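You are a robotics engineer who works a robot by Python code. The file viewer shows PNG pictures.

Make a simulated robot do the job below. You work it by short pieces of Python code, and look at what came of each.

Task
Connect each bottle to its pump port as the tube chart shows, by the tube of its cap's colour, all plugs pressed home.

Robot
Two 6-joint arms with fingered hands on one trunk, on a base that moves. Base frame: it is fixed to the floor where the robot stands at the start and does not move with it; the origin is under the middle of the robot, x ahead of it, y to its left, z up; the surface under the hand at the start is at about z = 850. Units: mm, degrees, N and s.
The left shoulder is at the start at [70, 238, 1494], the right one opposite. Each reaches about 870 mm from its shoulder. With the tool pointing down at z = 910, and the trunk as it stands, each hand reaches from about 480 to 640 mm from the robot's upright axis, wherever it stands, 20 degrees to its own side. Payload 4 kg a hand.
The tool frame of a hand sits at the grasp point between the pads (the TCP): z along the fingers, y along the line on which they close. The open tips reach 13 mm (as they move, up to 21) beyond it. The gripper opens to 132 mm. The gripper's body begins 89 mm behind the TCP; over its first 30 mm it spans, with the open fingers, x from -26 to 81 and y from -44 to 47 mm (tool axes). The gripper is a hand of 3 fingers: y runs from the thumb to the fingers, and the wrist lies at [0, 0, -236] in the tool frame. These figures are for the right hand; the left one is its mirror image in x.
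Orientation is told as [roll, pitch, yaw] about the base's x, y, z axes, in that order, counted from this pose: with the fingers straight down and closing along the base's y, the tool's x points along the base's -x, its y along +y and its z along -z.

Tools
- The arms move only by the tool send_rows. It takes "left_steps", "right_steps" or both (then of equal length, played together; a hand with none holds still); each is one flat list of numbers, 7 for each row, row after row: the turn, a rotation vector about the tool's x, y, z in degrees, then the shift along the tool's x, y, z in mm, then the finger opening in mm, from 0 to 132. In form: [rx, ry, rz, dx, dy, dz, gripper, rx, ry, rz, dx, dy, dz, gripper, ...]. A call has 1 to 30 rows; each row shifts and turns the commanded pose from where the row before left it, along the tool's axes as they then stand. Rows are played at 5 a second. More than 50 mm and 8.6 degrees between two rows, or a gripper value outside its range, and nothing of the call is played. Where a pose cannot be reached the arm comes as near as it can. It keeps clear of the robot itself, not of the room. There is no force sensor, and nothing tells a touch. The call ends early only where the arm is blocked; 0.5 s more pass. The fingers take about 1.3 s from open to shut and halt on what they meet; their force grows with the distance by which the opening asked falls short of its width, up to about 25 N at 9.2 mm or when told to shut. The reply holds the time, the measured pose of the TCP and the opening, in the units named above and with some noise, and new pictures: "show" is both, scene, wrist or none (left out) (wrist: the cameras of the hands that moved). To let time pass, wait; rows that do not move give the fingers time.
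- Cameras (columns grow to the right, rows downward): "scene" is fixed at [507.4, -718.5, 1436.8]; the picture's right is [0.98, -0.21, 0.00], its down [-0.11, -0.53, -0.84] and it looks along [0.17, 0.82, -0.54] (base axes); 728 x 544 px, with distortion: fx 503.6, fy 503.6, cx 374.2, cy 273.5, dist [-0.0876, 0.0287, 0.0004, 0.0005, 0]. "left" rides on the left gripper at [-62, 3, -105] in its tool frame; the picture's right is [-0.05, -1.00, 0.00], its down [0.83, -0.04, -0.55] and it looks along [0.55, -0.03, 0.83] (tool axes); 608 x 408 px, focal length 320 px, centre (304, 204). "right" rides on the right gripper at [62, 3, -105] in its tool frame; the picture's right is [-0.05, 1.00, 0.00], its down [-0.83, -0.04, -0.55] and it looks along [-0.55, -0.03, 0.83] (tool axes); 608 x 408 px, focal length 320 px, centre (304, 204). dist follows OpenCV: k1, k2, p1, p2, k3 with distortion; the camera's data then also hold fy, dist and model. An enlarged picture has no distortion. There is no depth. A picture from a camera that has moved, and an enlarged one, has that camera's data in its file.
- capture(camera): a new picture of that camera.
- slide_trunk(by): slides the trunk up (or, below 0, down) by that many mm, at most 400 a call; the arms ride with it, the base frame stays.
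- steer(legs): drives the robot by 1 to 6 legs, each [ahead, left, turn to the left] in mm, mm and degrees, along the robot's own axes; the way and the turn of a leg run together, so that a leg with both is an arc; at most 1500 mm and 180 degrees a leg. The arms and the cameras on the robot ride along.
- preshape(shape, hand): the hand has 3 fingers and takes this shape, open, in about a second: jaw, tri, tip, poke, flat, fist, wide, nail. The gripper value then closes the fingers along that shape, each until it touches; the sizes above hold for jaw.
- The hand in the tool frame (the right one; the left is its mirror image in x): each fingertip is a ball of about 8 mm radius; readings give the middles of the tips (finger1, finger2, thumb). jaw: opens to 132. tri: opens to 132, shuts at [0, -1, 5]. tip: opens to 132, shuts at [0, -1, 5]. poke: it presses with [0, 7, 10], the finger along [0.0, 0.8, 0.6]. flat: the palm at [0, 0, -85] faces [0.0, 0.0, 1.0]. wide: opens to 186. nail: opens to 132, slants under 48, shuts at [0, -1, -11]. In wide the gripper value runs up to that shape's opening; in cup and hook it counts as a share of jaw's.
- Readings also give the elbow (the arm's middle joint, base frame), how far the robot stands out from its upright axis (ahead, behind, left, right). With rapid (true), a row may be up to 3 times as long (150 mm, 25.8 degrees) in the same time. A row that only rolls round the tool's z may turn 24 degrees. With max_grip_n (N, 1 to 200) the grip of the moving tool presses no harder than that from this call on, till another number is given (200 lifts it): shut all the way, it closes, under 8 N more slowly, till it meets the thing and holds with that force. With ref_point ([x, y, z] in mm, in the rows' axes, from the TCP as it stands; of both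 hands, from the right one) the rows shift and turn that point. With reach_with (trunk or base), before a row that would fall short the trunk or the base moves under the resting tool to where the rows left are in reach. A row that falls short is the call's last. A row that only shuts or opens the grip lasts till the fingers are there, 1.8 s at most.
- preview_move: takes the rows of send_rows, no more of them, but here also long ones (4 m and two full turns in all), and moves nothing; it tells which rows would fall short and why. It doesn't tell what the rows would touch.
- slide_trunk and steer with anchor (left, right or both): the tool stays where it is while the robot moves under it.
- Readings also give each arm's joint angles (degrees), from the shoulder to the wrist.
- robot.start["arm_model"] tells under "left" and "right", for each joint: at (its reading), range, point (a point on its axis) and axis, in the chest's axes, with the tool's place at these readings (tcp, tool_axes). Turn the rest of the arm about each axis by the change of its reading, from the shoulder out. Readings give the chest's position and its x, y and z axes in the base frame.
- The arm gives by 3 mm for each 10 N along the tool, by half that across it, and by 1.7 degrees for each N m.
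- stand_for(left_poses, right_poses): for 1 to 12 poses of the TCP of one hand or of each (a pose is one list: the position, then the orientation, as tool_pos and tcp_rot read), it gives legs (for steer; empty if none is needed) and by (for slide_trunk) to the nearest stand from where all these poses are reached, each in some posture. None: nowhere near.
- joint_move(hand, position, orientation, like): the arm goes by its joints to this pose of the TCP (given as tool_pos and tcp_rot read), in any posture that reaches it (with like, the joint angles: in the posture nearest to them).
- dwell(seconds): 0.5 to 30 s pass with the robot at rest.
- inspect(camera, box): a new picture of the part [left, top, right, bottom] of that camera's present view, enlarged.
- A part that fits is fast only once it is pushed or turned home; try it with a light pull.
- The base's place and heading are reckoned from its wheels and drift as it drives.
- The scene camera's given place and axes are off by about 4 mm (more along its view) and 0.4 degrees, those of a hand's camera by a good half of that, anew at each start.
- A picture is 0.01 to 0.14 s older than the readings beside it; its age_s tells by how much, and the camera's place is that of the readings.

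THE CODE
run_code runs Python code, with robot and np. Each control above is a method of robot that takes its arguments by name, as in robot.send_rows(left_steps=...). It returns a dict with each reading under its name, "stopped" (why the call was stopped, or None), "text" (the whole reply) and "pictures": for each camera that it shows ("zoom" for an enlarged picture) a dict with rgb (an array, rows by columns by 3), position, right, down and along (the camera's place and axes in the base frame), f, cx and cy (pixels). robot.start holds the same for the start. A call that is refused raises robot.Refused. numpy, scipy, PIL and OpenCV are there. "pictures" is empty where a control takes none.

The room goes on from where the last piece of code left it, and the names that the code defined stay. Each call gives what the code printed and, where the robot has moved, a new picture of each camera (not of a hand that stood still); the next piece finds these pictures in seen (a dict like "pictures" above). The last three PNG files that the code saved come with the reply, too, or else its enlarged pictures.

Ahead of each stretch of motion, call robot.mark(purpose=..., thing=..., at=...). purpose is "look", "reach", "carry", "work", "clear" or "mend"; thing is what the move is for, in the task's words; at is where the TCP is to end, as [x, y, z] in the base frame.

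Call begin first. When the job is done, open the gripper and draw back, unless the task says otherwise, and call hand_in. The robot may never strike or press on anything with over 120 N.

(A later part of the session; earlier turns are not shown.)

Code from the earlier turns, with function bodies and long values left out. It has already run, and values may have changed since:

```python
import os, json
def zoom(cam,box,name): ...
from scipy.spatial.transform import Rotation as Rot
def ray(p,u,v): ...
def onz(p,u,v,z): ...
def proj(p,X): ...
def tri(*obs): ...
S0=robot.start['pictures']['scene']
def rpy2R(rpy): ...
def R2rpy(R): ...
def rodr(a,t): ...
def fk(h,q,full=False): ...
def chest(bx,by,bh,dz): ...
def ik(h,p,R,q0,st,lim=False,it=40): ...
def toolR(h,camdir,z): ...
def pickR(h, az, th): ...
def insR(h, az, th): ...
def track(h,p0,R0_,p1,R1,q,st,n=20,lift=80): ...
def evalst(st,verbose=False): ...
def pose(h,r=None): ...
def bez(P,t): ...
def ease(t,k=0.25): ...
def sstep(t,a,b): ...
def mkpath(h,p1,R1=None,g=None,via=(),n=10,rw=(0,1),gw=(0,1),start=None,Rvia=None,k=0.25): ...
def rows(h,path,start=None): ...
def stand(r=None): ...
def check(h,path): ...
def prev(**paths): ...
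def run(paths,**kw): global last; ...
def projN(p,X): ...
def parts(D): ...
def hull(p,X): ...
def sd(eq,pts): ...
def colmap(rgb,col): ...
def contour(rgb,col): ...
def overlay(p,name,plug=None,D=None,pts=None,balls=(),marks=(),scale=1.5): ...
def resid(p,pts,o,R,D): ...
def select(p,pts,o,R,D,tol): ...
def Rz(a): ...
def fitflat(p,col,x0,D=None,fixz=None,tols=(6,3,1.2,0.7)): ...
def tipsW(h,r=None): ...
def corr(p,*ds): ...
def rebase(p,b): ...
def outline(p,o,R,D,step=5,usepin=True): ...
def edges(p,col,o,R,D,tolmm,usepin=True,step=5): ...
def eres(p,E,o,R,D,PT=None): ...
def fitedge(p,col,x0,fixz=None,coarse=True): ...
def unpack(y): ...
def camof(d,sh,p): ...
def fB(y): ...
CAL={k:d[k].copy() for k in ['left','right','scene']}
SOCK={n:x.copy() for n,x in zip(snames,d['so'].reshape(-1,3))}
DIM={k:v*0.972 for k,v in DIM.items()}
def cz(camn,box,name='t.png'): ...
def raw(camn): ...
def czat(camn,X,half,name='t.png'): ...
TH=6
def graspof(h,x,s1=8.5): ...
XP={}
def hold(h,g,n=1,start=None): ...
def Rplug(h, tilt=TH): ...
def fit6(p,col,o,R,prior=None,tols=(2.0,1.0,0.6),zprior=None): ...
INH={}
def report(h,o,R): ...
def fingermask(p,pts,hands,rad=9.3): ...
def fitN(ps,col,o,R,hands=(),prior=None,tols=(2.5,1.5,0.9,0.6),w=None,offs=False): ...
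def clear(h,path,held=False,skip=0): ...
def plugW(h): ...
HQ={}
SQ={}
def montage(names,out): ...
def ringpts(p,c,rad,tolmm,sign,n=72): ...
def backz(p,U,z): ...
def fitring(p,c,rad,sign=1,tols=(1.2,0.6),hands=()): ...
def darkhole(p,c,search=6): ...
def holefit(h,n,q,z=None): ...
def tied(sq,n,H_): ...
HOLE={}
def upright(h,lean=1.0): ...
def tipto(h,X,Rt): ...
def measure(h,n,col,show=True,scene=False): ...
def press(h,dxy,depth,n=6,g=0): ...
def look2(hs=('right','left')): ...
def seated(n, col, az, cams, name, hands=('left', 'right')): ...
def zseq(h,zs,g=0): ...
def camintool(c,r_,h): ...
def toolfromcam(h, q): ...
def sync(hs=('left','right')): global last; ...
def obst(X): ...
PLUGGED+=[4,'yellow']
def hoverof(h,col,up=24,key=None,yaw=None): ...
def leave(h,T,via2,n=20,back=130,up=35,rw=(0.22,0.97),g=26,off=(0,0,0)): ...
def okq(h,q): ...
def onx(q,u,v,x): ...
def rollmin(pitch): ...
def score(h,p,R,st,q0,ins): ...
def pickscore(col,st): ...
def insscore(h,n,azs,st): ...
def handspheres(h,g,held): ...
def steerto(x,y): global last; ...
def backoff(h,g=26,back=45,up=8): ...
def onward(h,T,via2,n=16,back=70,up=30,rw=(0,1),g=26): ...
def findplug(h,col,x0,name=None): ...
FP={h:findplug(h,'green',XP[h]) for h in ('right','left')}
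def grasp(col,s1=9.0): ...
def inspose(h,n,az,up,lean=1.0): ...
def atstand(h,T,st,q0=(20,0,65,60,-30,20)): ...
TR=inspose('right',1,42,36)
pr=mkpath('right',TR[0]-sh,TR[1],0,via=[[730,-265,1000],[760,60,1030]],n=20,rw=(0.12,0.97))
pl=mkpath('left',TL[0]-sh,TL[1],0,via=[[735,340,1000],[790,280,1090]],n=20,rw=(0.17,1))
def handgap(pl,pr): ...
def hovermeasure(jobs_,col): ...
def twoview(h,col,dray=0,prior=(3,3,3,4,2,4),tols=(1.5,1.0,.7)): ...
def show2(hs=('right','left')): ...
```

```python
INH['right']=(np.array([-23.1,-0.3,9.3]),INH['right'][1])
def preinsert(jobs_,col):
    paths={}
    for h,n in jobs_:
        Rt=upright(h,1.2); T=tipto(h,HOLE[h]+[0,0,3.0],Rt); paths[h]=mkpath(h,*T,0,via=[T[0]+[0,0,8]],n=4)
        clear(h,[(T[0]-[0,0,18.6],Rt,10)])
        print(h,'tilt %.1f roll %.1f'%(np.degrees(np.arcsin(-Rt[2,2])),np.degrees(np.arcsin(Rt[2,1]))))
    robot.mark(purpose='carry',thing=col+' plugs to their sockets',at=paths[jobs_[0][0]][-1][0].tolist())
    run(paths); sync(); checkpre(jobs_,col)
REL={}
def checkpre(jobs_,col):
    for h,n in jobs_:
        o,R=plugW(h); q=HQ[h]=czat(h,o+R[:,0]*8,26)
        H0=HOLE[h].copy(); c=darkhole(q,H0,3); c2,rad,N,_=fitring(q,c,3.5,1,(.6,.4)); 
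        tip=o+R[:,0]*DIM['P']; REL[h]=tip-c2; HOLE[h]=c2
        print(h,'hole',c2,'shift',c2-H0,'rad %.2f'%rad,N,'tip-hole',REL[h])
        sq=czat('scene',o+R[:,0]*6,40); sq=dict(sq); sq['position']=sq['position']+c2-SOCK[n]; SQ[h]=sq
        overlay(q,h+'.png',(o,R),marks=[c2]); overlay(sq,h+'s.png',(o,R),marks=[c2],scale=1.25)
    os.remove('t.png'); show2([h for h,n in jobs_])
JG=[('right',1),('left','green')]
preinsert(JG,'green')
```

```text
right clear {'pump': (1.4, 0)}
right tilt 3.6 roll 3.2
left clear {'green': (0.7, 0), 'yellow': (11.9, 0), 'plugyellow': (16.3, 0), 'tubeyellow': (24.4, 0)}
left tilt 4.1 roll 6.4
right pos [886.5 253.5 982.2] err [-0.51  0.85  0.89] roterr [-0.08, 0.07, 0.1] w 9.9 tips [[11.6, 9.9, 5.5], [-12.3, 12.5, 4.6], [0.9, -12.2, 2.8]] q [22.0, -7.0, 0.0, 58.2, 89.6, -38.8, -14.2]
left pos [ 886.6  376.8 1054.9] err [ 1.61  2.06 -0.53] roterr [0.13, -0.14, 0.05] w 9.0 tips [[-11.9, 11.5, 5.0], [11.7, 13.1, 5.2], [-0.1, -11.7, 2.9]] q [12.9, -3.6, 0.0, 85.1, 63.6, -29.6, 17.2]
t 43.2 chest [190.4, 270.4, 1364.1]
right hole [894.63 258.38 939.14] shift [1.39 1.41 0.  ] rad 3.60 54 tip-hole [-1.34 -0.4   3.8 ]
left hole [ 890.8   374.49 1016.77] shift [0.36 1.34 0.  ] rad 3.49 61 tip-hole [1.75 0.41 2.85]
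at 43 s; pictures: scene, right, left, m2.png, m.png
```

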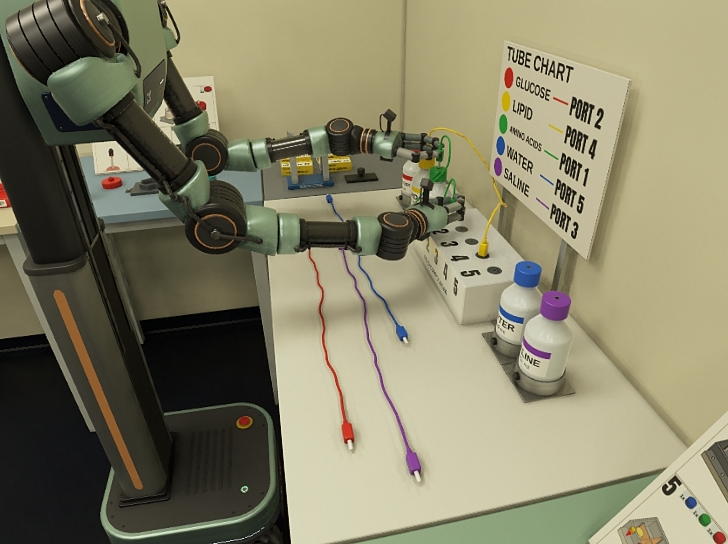

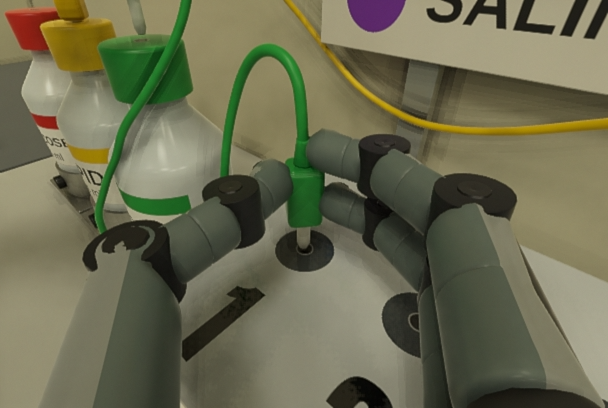

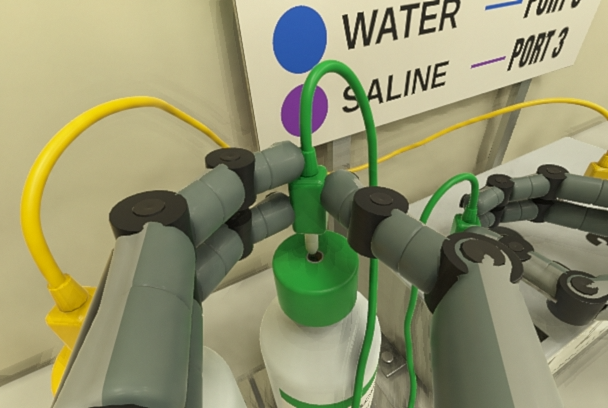

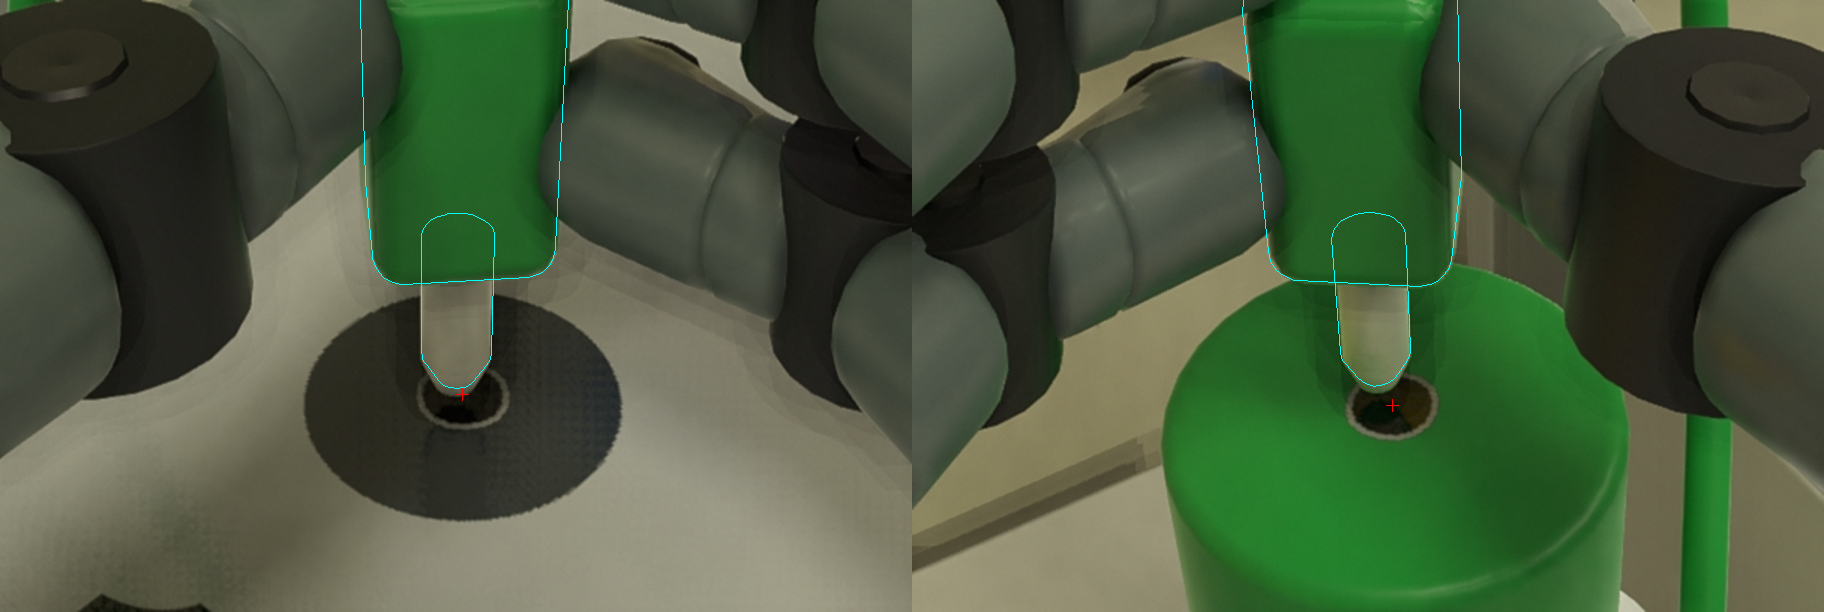

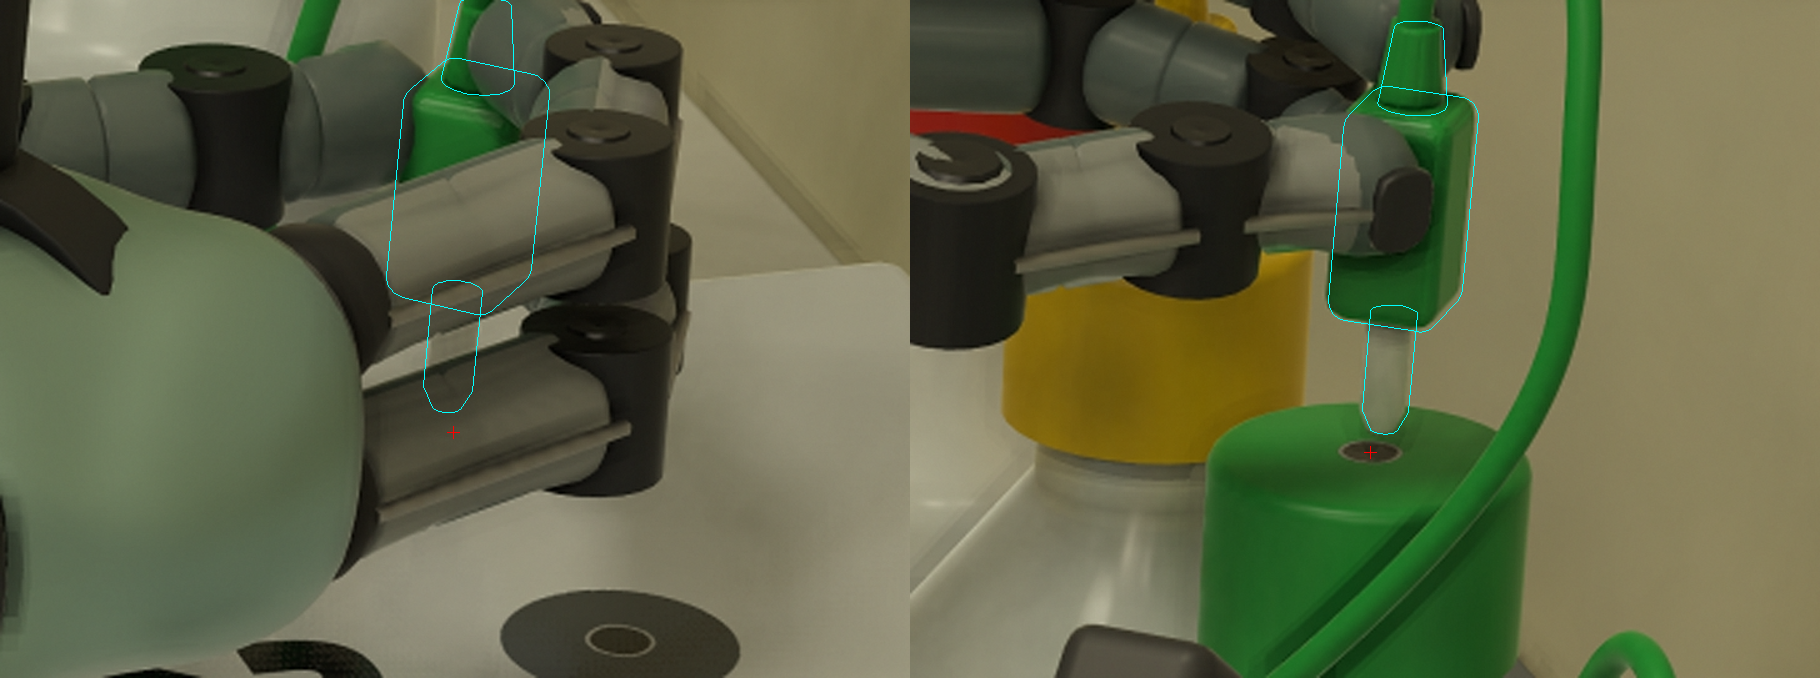

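```python
def insert(jobs_,col,dxy,gap):
    hs=[h for h,n in jobs_]; z0={h:pose(h)[0][2] for h in hs}
    robot.mark(purpose='work',thing='press the %s plugs home'%col,at=(pose(hs[0])[0]-[0,0,gap[hs[0]]+15.8]).tolist())
    paths={}
    for h in hs:
        p,R=pose(h); D_=gap[h]+8.5; paths[h]=[(p+[dxy[h][0],dxy[h][1],-D_*u],R,0) for u in (0.03,0.25,0.65,1.0)]
    run(paths); sync()
    dz={h:z0[h]-pose(h)[0][2]-gap[h] for h in hs}; print('entered',dz)
    if min(dz.values())<5.5: print('NOT ENTERED'); look2(hs); return
    run({h:zseq(h,[-3,-8,-13,-16.5,-18.3]) for h in hs}); sync()
    dz={h:z0[h]-pose(h)[0][2]-gap[h] for h in hs}; print('depth',dz); look2(hs)
insert(JG,'green',dict(right=(0.5,-0.2),left=(-1.6,-0.5)),dict(right=2.9,left=2.6))
```

```text
right pos [886.8 254.2 973. ] err [-0.78  0.72  2.29] roterr [-0.06, -0.15, -0.08] w 9.9 tips [[11.5, 10.2, 4.3], [-12.3, 12.5, 4.6], [0.9, -12.2, 2.8]] q [23.1, -6.8, 0.0, 54.5, 93.4, -38.9, -18.6]
left pos [ 884.7  375.1 1047. ] err [-0.7  -0.84  2.83] roterr [-0.04, -0.26, 0.17] w 8.8 tips [[-11.9, 11.5, 5.0], [11.7, 13.4, 6.1], [-0.7, -10.5, 4.0]] q [12.5, -3.6, 0.0, 83.9, 66.7, -28.8, 13.7]
t 44.6 chest [189.4, 270.4, 1365.5]
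entered {'right': np.float64(8.56530330715791), 'left': np.float64(4.944877792686066)}
NOT ENTERED
at 45 s; pictures: scene, right, left, m2.png, m.png
```

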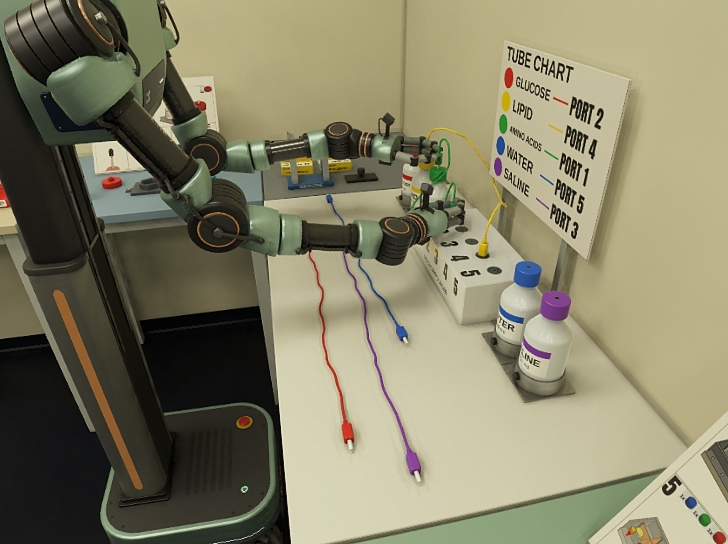

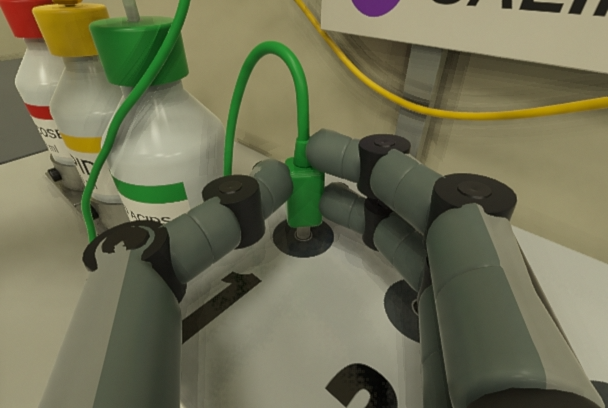

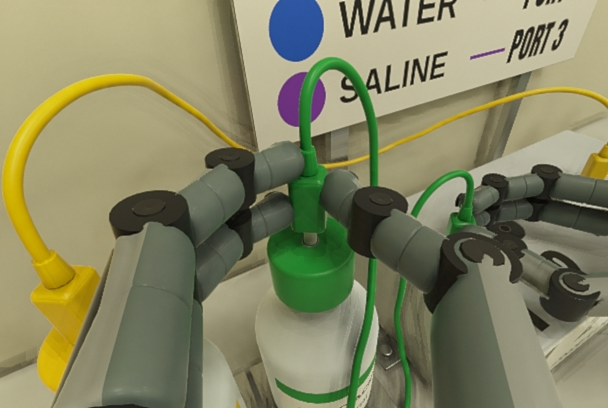

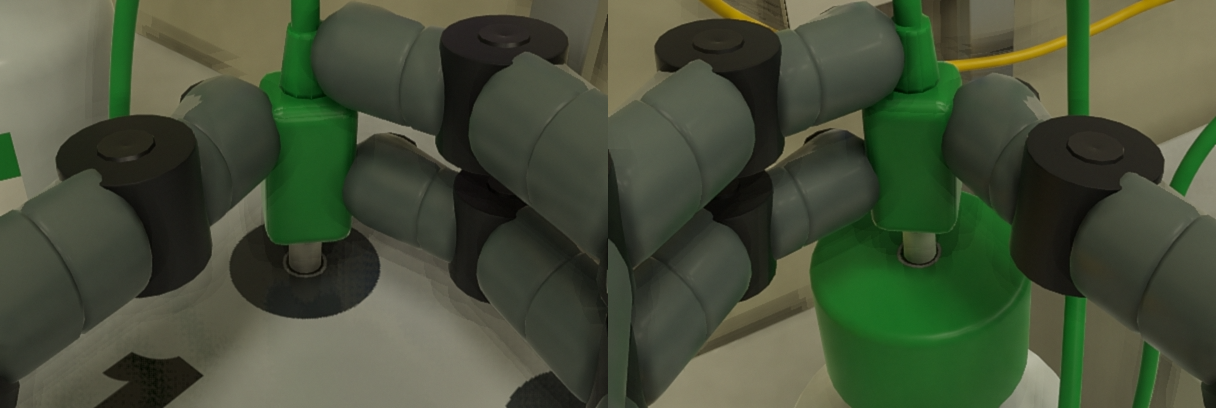

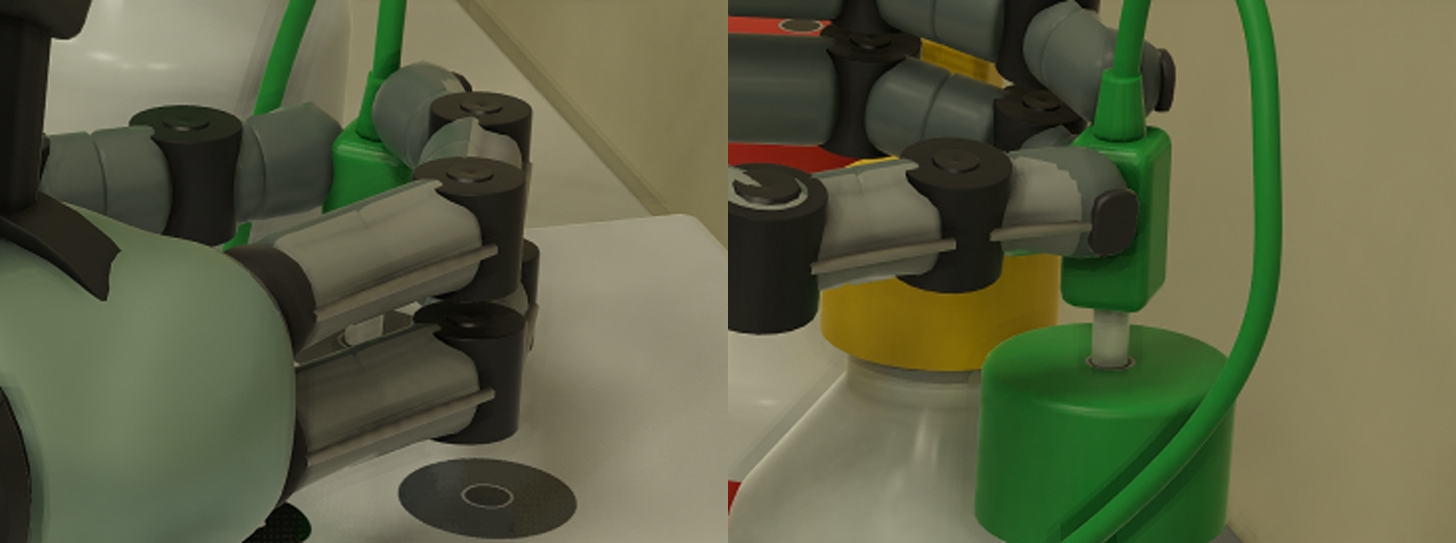

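```python
robot.mark(purpose='work',thing='press the green plugs home',at=(pose('right')[0]-[0,0,9]).tolist())
z0={h:pose(h)[0][2] for h in HOLE}
run({'right':zseq('right',[-3,-8,-13,-16.5,-18.0]),'left':zseq('left',[-3,-8,-13,-17,-19])}); sync()
print({h:z0[h]-pose(h)[0][2] for h in HOLE}); look2()
def gapcheck(h,n,col):
    # plug front against the socket's plane, from the hand camera (ports: by the disc's visible rim) and from the scene camera
    o,R=plugW(h); q=czat(h,o,26)
    o1,R1,E,rms=fitN([q],col,o,R,[h],tols=(2,1.2,.8,.6),prior=[1.5,1.5,0.15,2,0.7,3])
    print(h,'slip in hand',R.T@(o1-o),'front z - hole z %.1f'%(o1[2]-HOLE[h][2]))
    return o1,R1,q
for h,n in JG: gapcheck(h,n,'green')
seated('green','green',-22,[czat('scene',SOCK['green']+[0,0,12],36)],'a.png'); os.remove('t.png')
```

```text
right pos [887.  254.5 963.2] err [-1.38  0.69 10.56] roterr [0.24, -0.63, -0.07] w 10.0 tips [[11.5, 10.2, 4.3], [-12.3, 12.5, 4.6], [0.9, -12.2, 2.8]] q [24.8, -6.5, 0.0, 49.1, 99.0, -39.5, -25.0]
left pos [ 883.5  376.  1035.1] err [0.02 0.2  6.38] roterr [0.05, -0.75, 0.17] w 8.7 tips [[-11.9, 11.5, 5.0], [12.1, 14.4, 4.6], [-0.7, -10.5, 4.0]] q [12.9, -3.5, 0.0, 80.5, 73.0, -27.5, 6.8]
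t 45.9 chest [186.5, 271.0, 1364.5]
{'right': np.float64(9.385734239197177), 'left': np.float64(11.33113442654917)}
right slip in hand [-0.62 -0.05 -0.  ] front z - hole z -0.8
left slip in hand [ 0.04 -0.51 -0.  ] front z - hole z -0.4
green front above socket [ 0.   -0.   -0.32] rms 0.12 51
at 46 s; pictures: scene, right, left, m2.png, m.png, a.png
```

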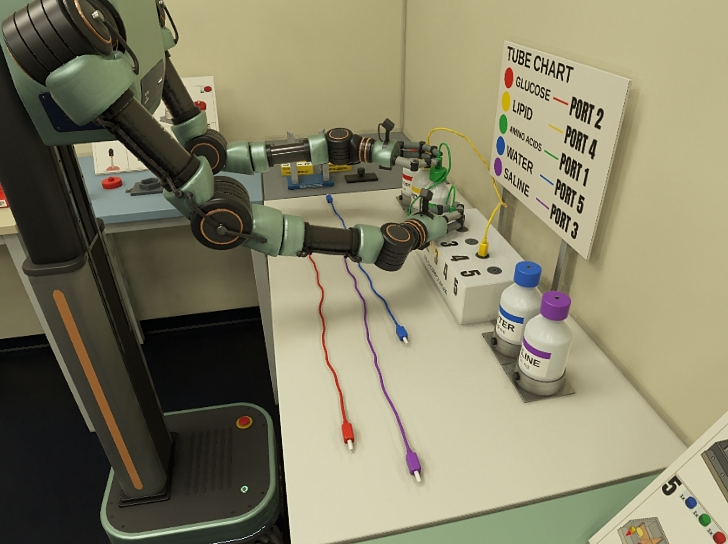

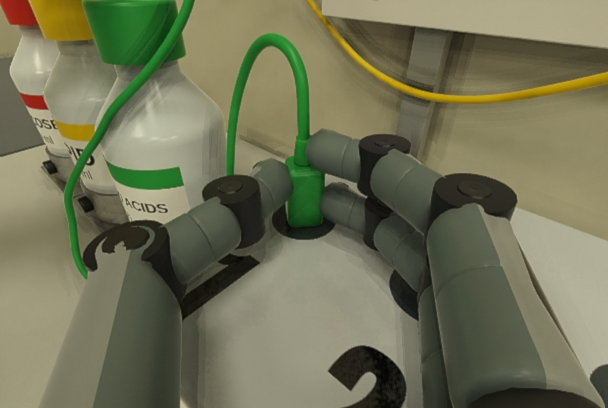

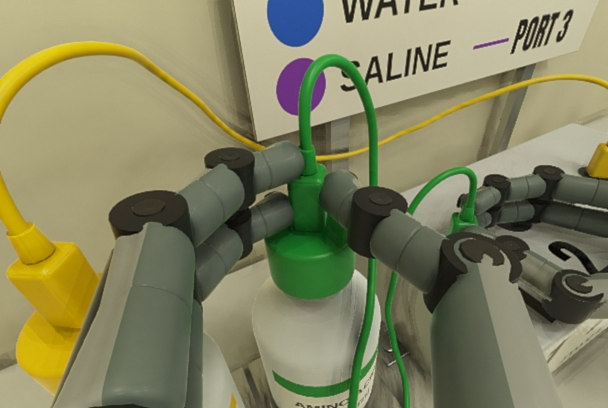

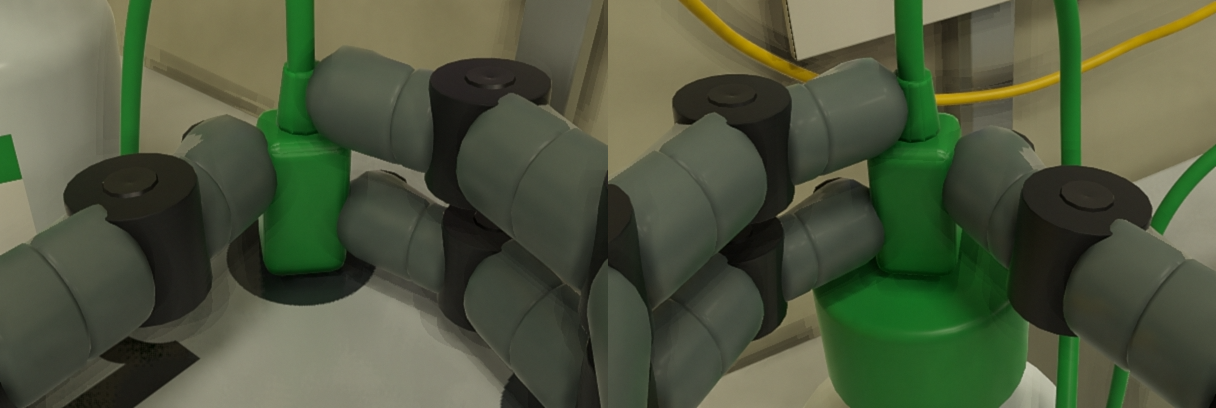

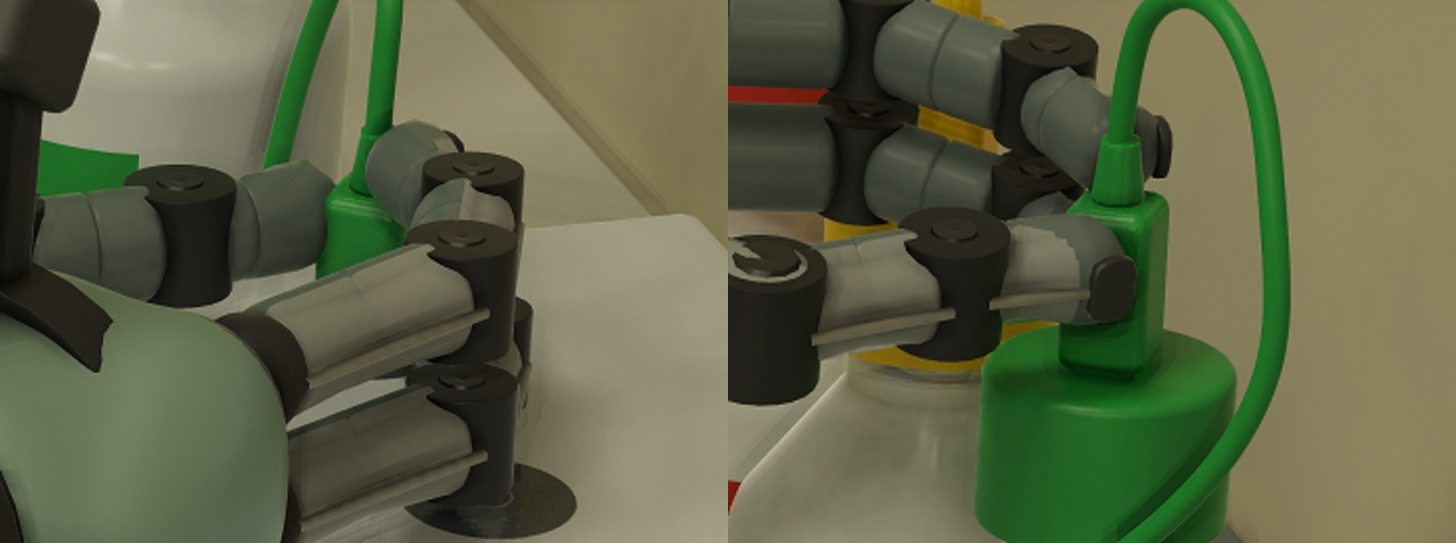

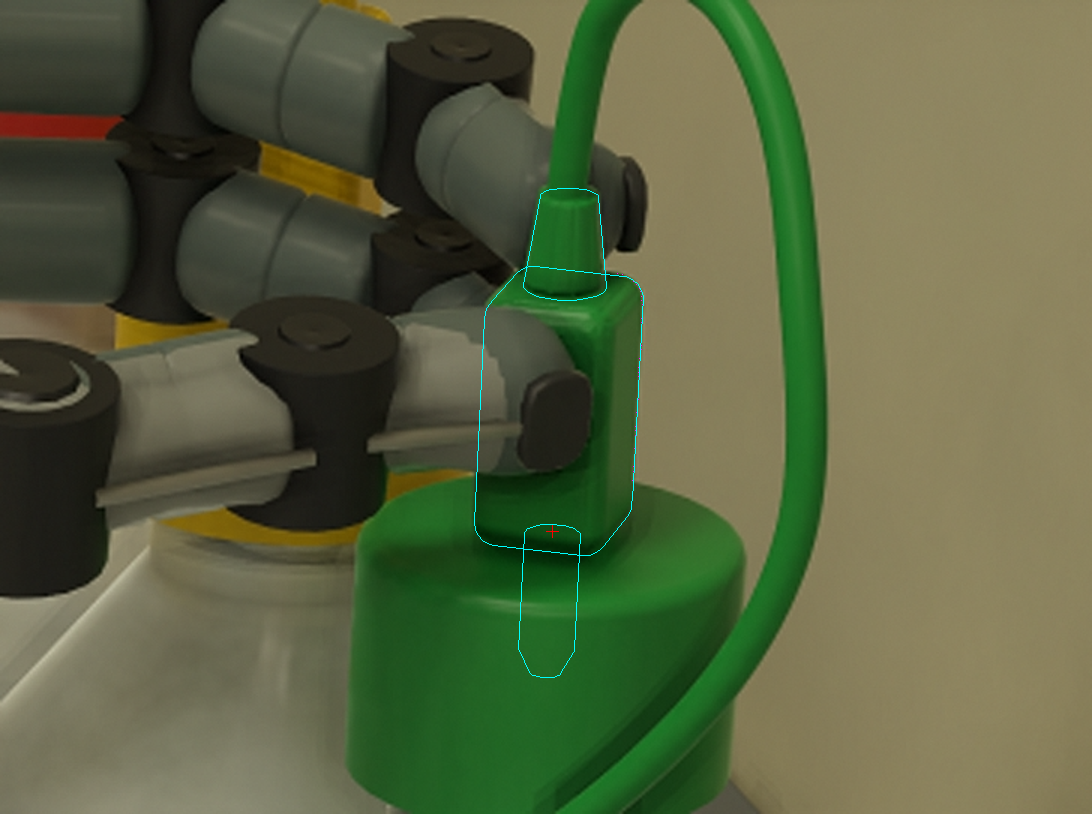

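```python
def pull(jobs_,col,amt):
    hs=[h for h,n in jobs_]; z0={h:pose(h)[0][2] for h in hs}
    robot.mark(purpose='work',thing='check the %s plugs with a light pull'%col,at=(pose(hs[0])[0]+[0,0,1]).tolist())
    run({h:zseq(h,[amt[h]*u for u in (0.25,0.6,0.9,1.0)]) for h in hs}); sync()
    print('rose',{h:round(pose(h)[0][2]-z0[h],1) for h in hs})
    for h,n in jobs_: gapcheck(h,n,col)
    os.remove('t.png'); look2(hs)
pull(JG,'green',dict(right=13,left=13))
```

```text
right pos [888.  254.5 962.9] err [ -1.21  -1.04 -11.36] roterr [-0.48, 0.93, -0.09] w 10.0 tips [[11.5, 10.2, 4.3], [-12.3, 12.5, 4.6], [0.9, -12.2, 2.8]] q [23.3, -6.7, 0.0, 53.1, 94.6, -39.0, -20.2]
left pos [ 885.6  373.7 1037.7] err [  0.85  -1.5  -11.69] roterr [0.29, 1.01, -0.0] w 8.7 tips [[-11.9, 11.5, 5.0], [12.1, 14.4, 4.6], [-0.7, -10.5, 4.0]] q [12.3, -3.6, 0.0, 82.7, 68.4, -28.4, 11.6]
t 47.1 chest [193.8, 271.1, 1364.8]
rose {'right': np.float64(1.1), 'left': np.float64(1.3)}
right slip in hand [-0.12 -0.03  0.  ] front z - hole z -0.3
left slip in hand [ 0.37 -0.32 -0.  ] front z - hole z 0.5
at 47 s; pictures: scene, right, left, m2.png, m.png
```

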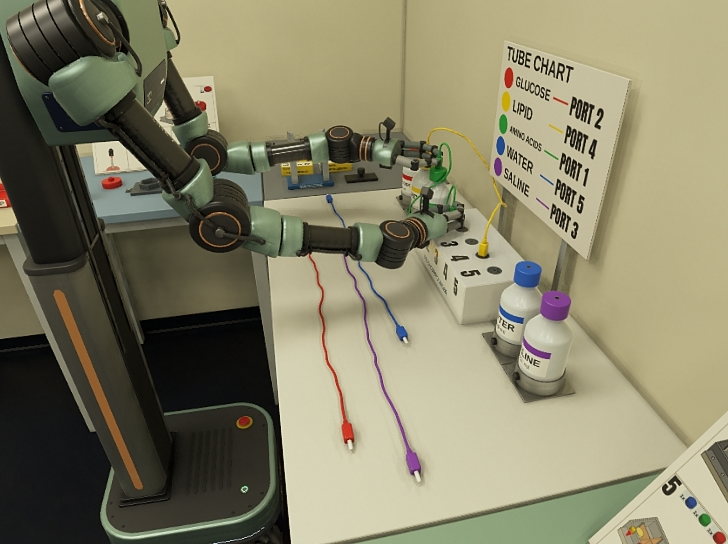

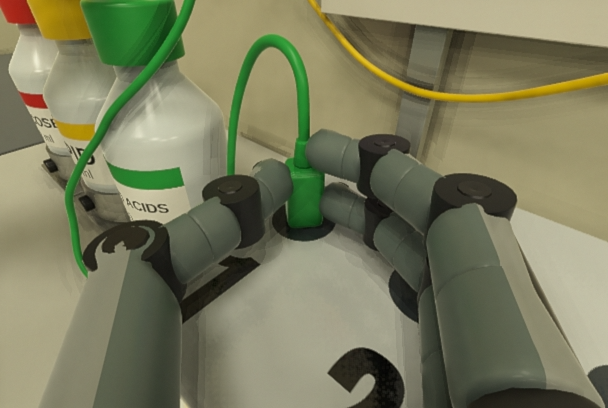

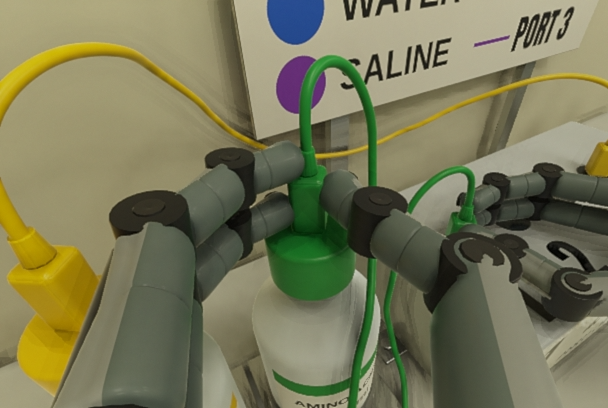

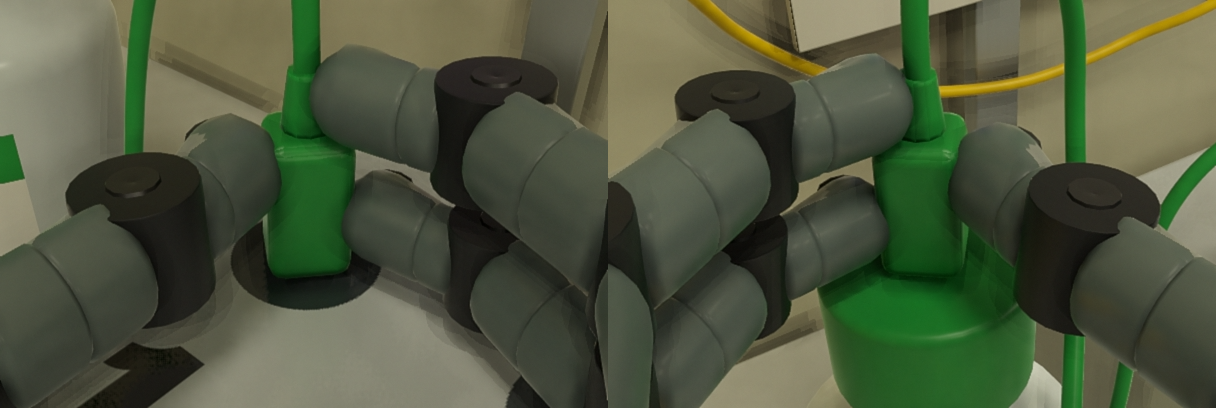

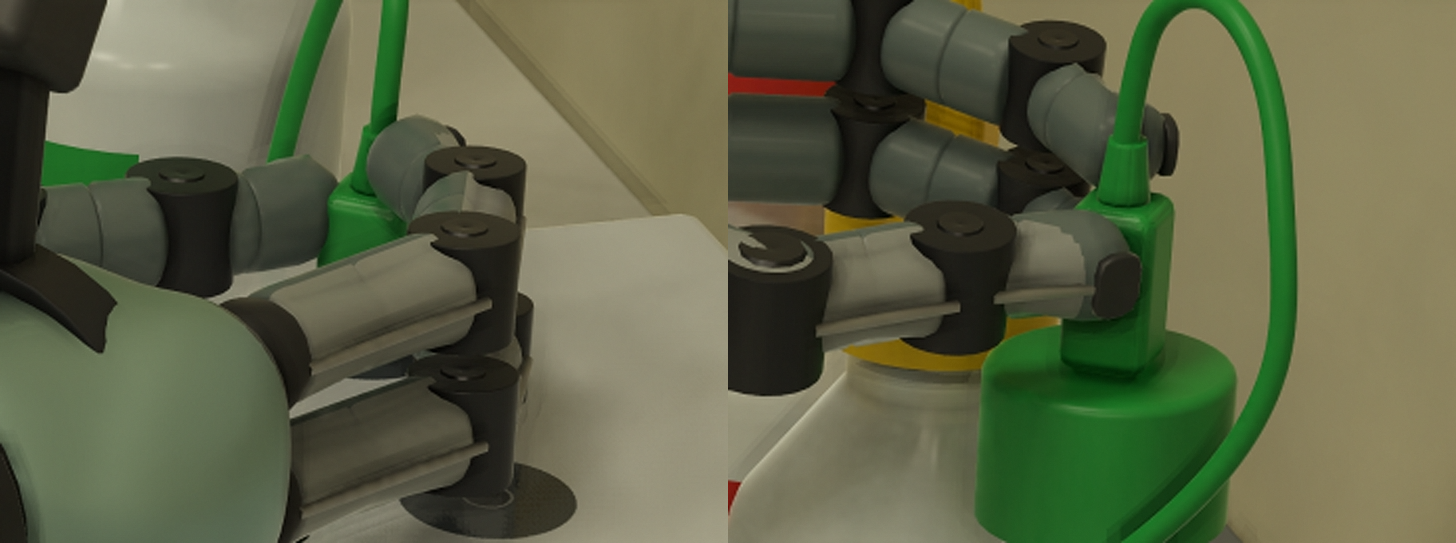

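```python
print([onz(corr(S0,CAL['scene']),*uv,z) for uv,z in [((287,188),851),((334,186),851),((345,181),851),((378,179),851)]])
_obst2=obst
def obst(X):
    o=_obst2(X); q=np.abs(X-[610,725,940])-[75,45,95]; o['magazine']=np.linalg.norm(np.maximum(q,0),axis=1)+np.minimum(q.max(1),0); return o
pr=backoff('right'); pl=backoff('left')
robot.mark(purpose='clear',thing='green plugs',at=pr[-1][0].tolist())
r=run(dict(left=pl,right=pr)); sync(); PLUGGED+=[1,'green']
TR=hoverof('right','blue',28,yaw=-85.2); TL=hoverof('left','blue',28,yaw=94.8)
pr=onward('right',TR,[[705,0,1000]]); pl=onward('left',TL,[[665,580,1010]],up=10,rw=(0,0.95))
clear('right',pr); clear('left',pl); prev(left=pl,right=pr)
czat('right',SOCK[1]+[0,0,12],40,'b.png'); czat('left',SOCK['green']+[0,0,12],40,'c.png')
```

```text
[array([541.46, 734.61, 851.  ]), array([683.15, 718.55, 851.  ]), array([722.29, 751.54, 851.  ]), array([826.31, 745.87, 851.  ])]
left pos [ 845.2  397.5 1047.8] err [1.77 1.75 2.07] roterr [0.22, -0.21, 0.26] w 27.3 tips [[-11.8, 21.8, 5.2], [11.9, 21.2, 4.7], [0.7, -21.7, 3.6]] q [5.2, -0.3, 0.0, 93.2, 66.5, -30.0, 17.6]
right pos [853.9 222.3 974.1] err [-2.   -1.49  3.71] roterr [-0.22, -0.24, -0.03] w 27.6 tips [[11.3, 21.6, 4.0], [-12.0, 21.4, 4.4], [0.4, -21.9, 3.7]] q [14.9, -3.9, 0.0, 67.2, 89.7, -40.8, -11.1]
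t 49.7 chest [190.9, 270.6, 1364.2]
right clear {'table': (28.2, 15), 'pump': (16.1, 0), 'plug1': (34.3, 0)}
left clear {'table': (28.2, 15), 'yellow': (30.8, 0), 'plugyellow': (33.1, 0)}
left q [  11.19   12.26   95.91    6.36 -107.67    4.05] margin 6.2 err 0.000 dq 10 minpitch 32 maxrot 7.9 maxstep 28.5
right q [  18.84    3.45   86.77   -2.86 -105.2    -6.47] margin 9.1 err 0.000 dq 11 minpitch 41 maxrot 7.5 maxstep 27.2
every row is in reach
left fingertips at the last pose, as now bent (base frame): [[678.0, 588.0, 886.0], [676.0, 612.0, 888.0], [634.0, 596.0, 888.0]]
right fingertips at the last pose, as now bent (base frame): [[724.0, -1.0, 886.0], [726.0, -25.0, 889.0], [682.0, -16.0, 888.0]]
at 50 s; pictures: scene, right, left, b.png, c.png
```

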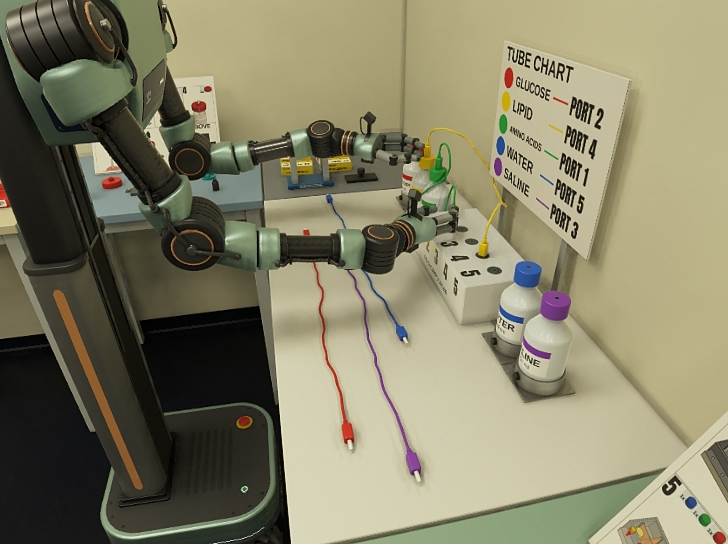

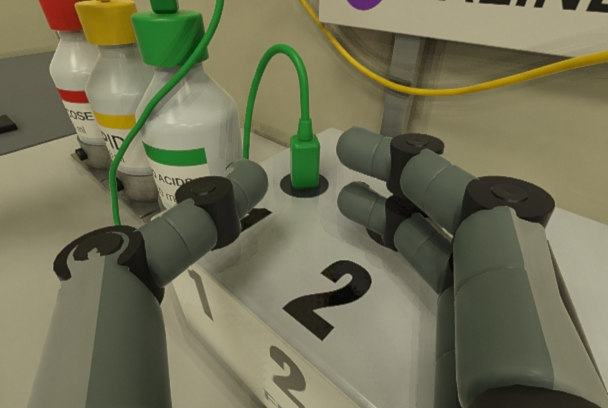

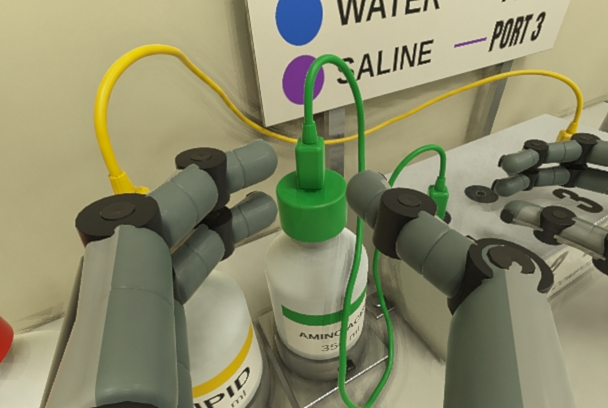

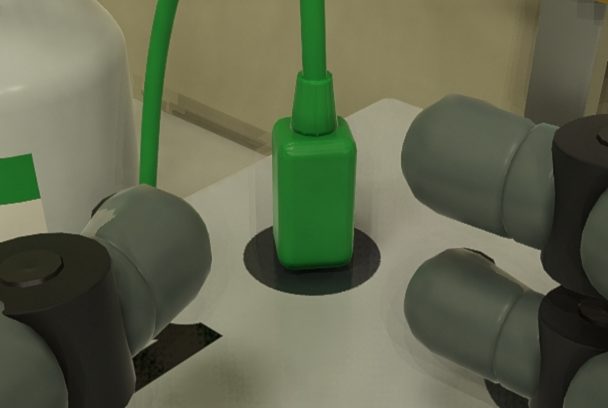

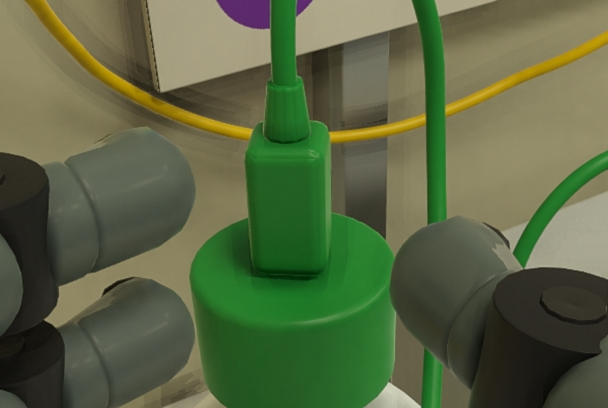

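```python
robot.mark(purpose='reach',thing='blue tube plugs',at=TR[0].tolist())
r=run(dict(left=pl,right=pr)); sync()
def findboth(col):
    global FP
    FP={h:findplug(h,col,XP[h]) for h in ('right','left')}
    montage(['right.png','left.png'],'m2.png'); os.remove('right.png'); os.remove('left.png'); os.remove('t.png')
findboth('blue')
```

```text
left pos [656.5 598.6 892.6] err [ 0.61 -1.1  -1.37] roterr [0.09, 0.11, -0.19] w 27.3 tips [[-11.8, 21.8, 5.2], [11.9, 21.2, 4.7], [-0.8, -22.8, 3.2]] q [10.8, 11.9, 0.0, 96.8, 5.9, -107.9, 4.1]
right pos [703.7 -15.3 893. ] err [-1.38 -0.97 -0.97] roterr [-0.01, 0.1, -0.01] w 27.3 tips [[11.3, 21.6, 4.0], [-12.0, 21.4, 4.4], [0.4, -21.9, 3.7]] q [18.5, 3.6, 0.0, 87.5, -2.7, -105.4, -6.6]
t 53.3 chest [190.9, 270.8, 1364.2]
right blue free z [707.37 -33.45 858.34 -85.53] fixed z [707.37 -33.38 858.5  -85.53] N 153 rms 0.15
left blue free z [654.9  622.15 860.15  94.79] fixed z [654.75 623.16 858.52  94.82] N 142 rms 0.24
at 53 s; pictures: scene, right, left, m2.png
```

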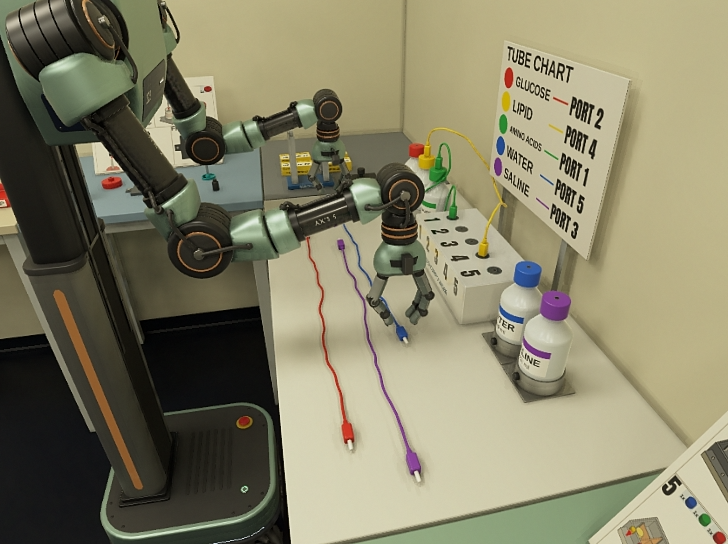

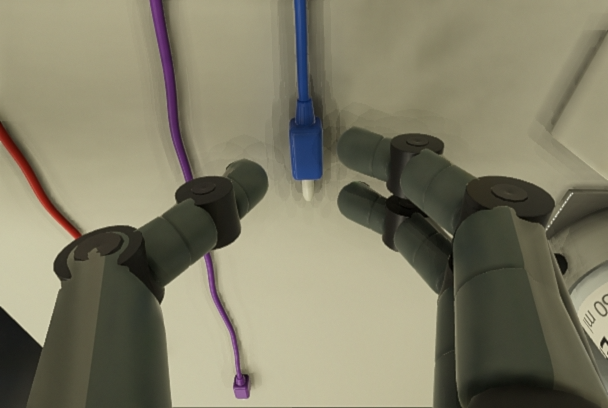

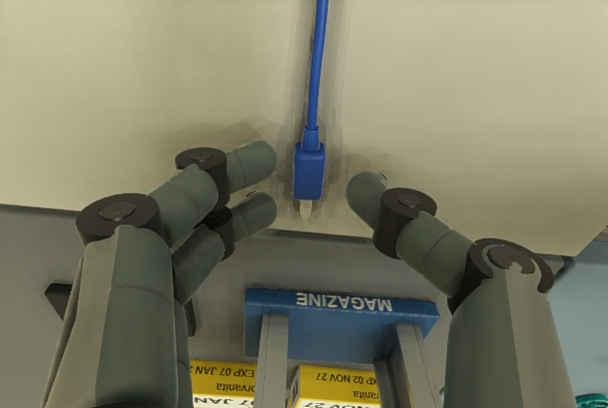

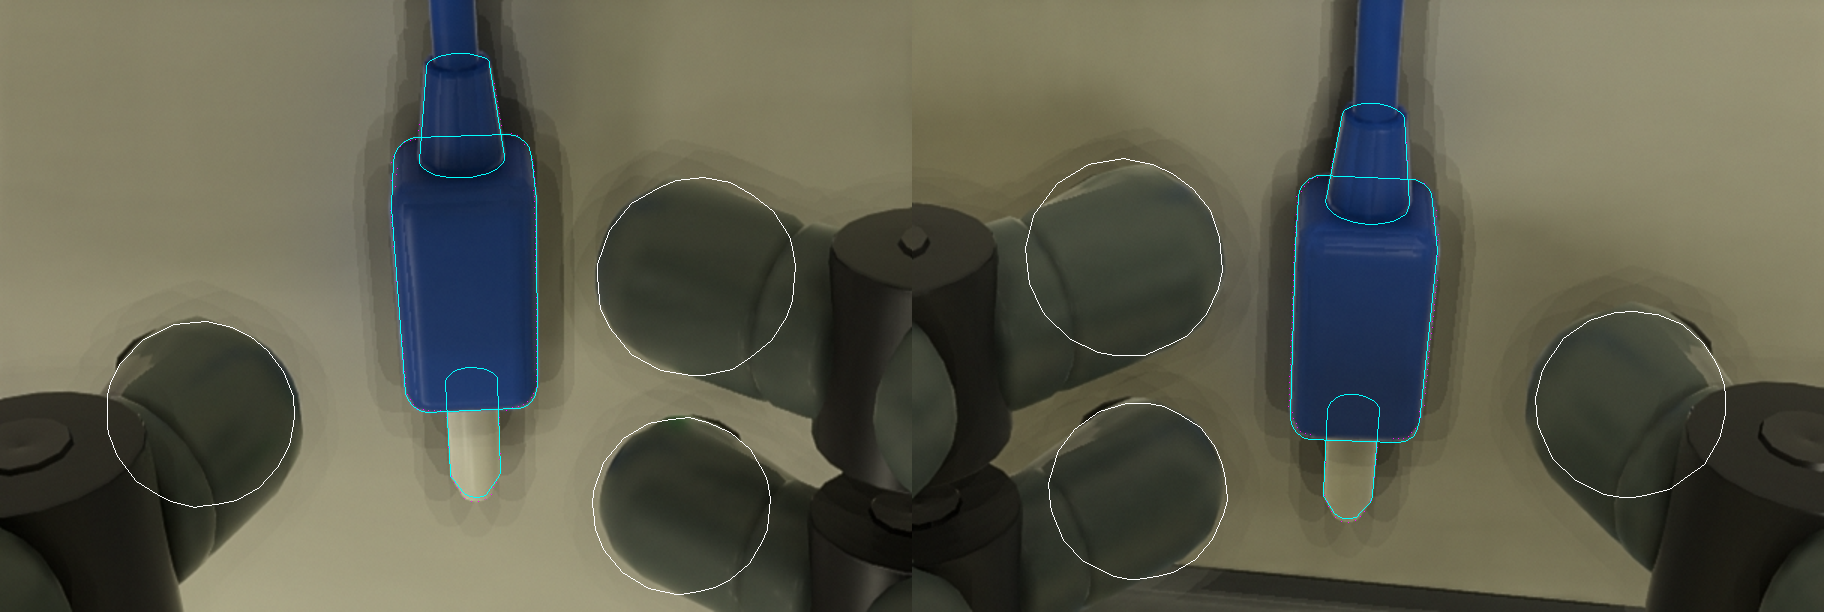

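```python
def graspof(h,x,s1=8.5):
    R=pickR(h,x[3],TH); a=Rz(x[3])[:,0]
    M=np.array([x[0],x[1],x[2]+2.7])-a*(s1+11.7)
    return M-R@np.array([0,-0.2,4.8]),R
def blend():
    for h in FP: FP[h]=[FP[h][0],(FP[h][0]+FP[h][1])/2]
blend(); grasp('blue',8.7)
```

```text
right pos [706.1 -12.3 866. ] err [0.16 0.26 0.11] roterr [-0.17, -0.41, 0.17] w 11.2 tips [[11.7, 10.9, 3.7], [-12.4, 12.8, 4.5], [0.1, -11.4, 3.3]] q [18.0, 3.0, 0.0, 83.3, -3.3, -100.3, -6.2]
left pos [656.  602.3 866.2] err [-0.77  0.46 -0.61] roterr [0.09, 0.11, 0.2] w 9.5 tips [[-11.6, 10.0, 3.5], [12.0, 12.3, 5.0], [-1.1, -11.9, 2.9]] q [10.2, 11.9, 0.0, 92.5, 5.8, -103.1, 4.2]
t 56.7 chest [190.6, 270.5, 1364.2]
right front [708.45 -35.57 859.11] in tool [-22.32  -1.05   9.56] rot vs nominal(plug axes) [-6.03 -4.99 -5.83] tips in plug frame [[-35.1, 7.9, 6.4], [-11.3, 12.2, 6.3], [-21.4, -13.1, 4.6]]
 rms 0.28 105
left front [652.7  623.76 858.65] in tool [21.67 -1.96 10.16] rot vs nominal(plug axes) [ 1.7  -2.5   5.76] tips in plug frame [[-34.6, -8.4, 4.9], [-11.3, -13.0, 5.0], [-22.1, 12.4, 5.5]]
 rms 0.20 100
at 57 s; pictures: scene, right, left, m2.png
```

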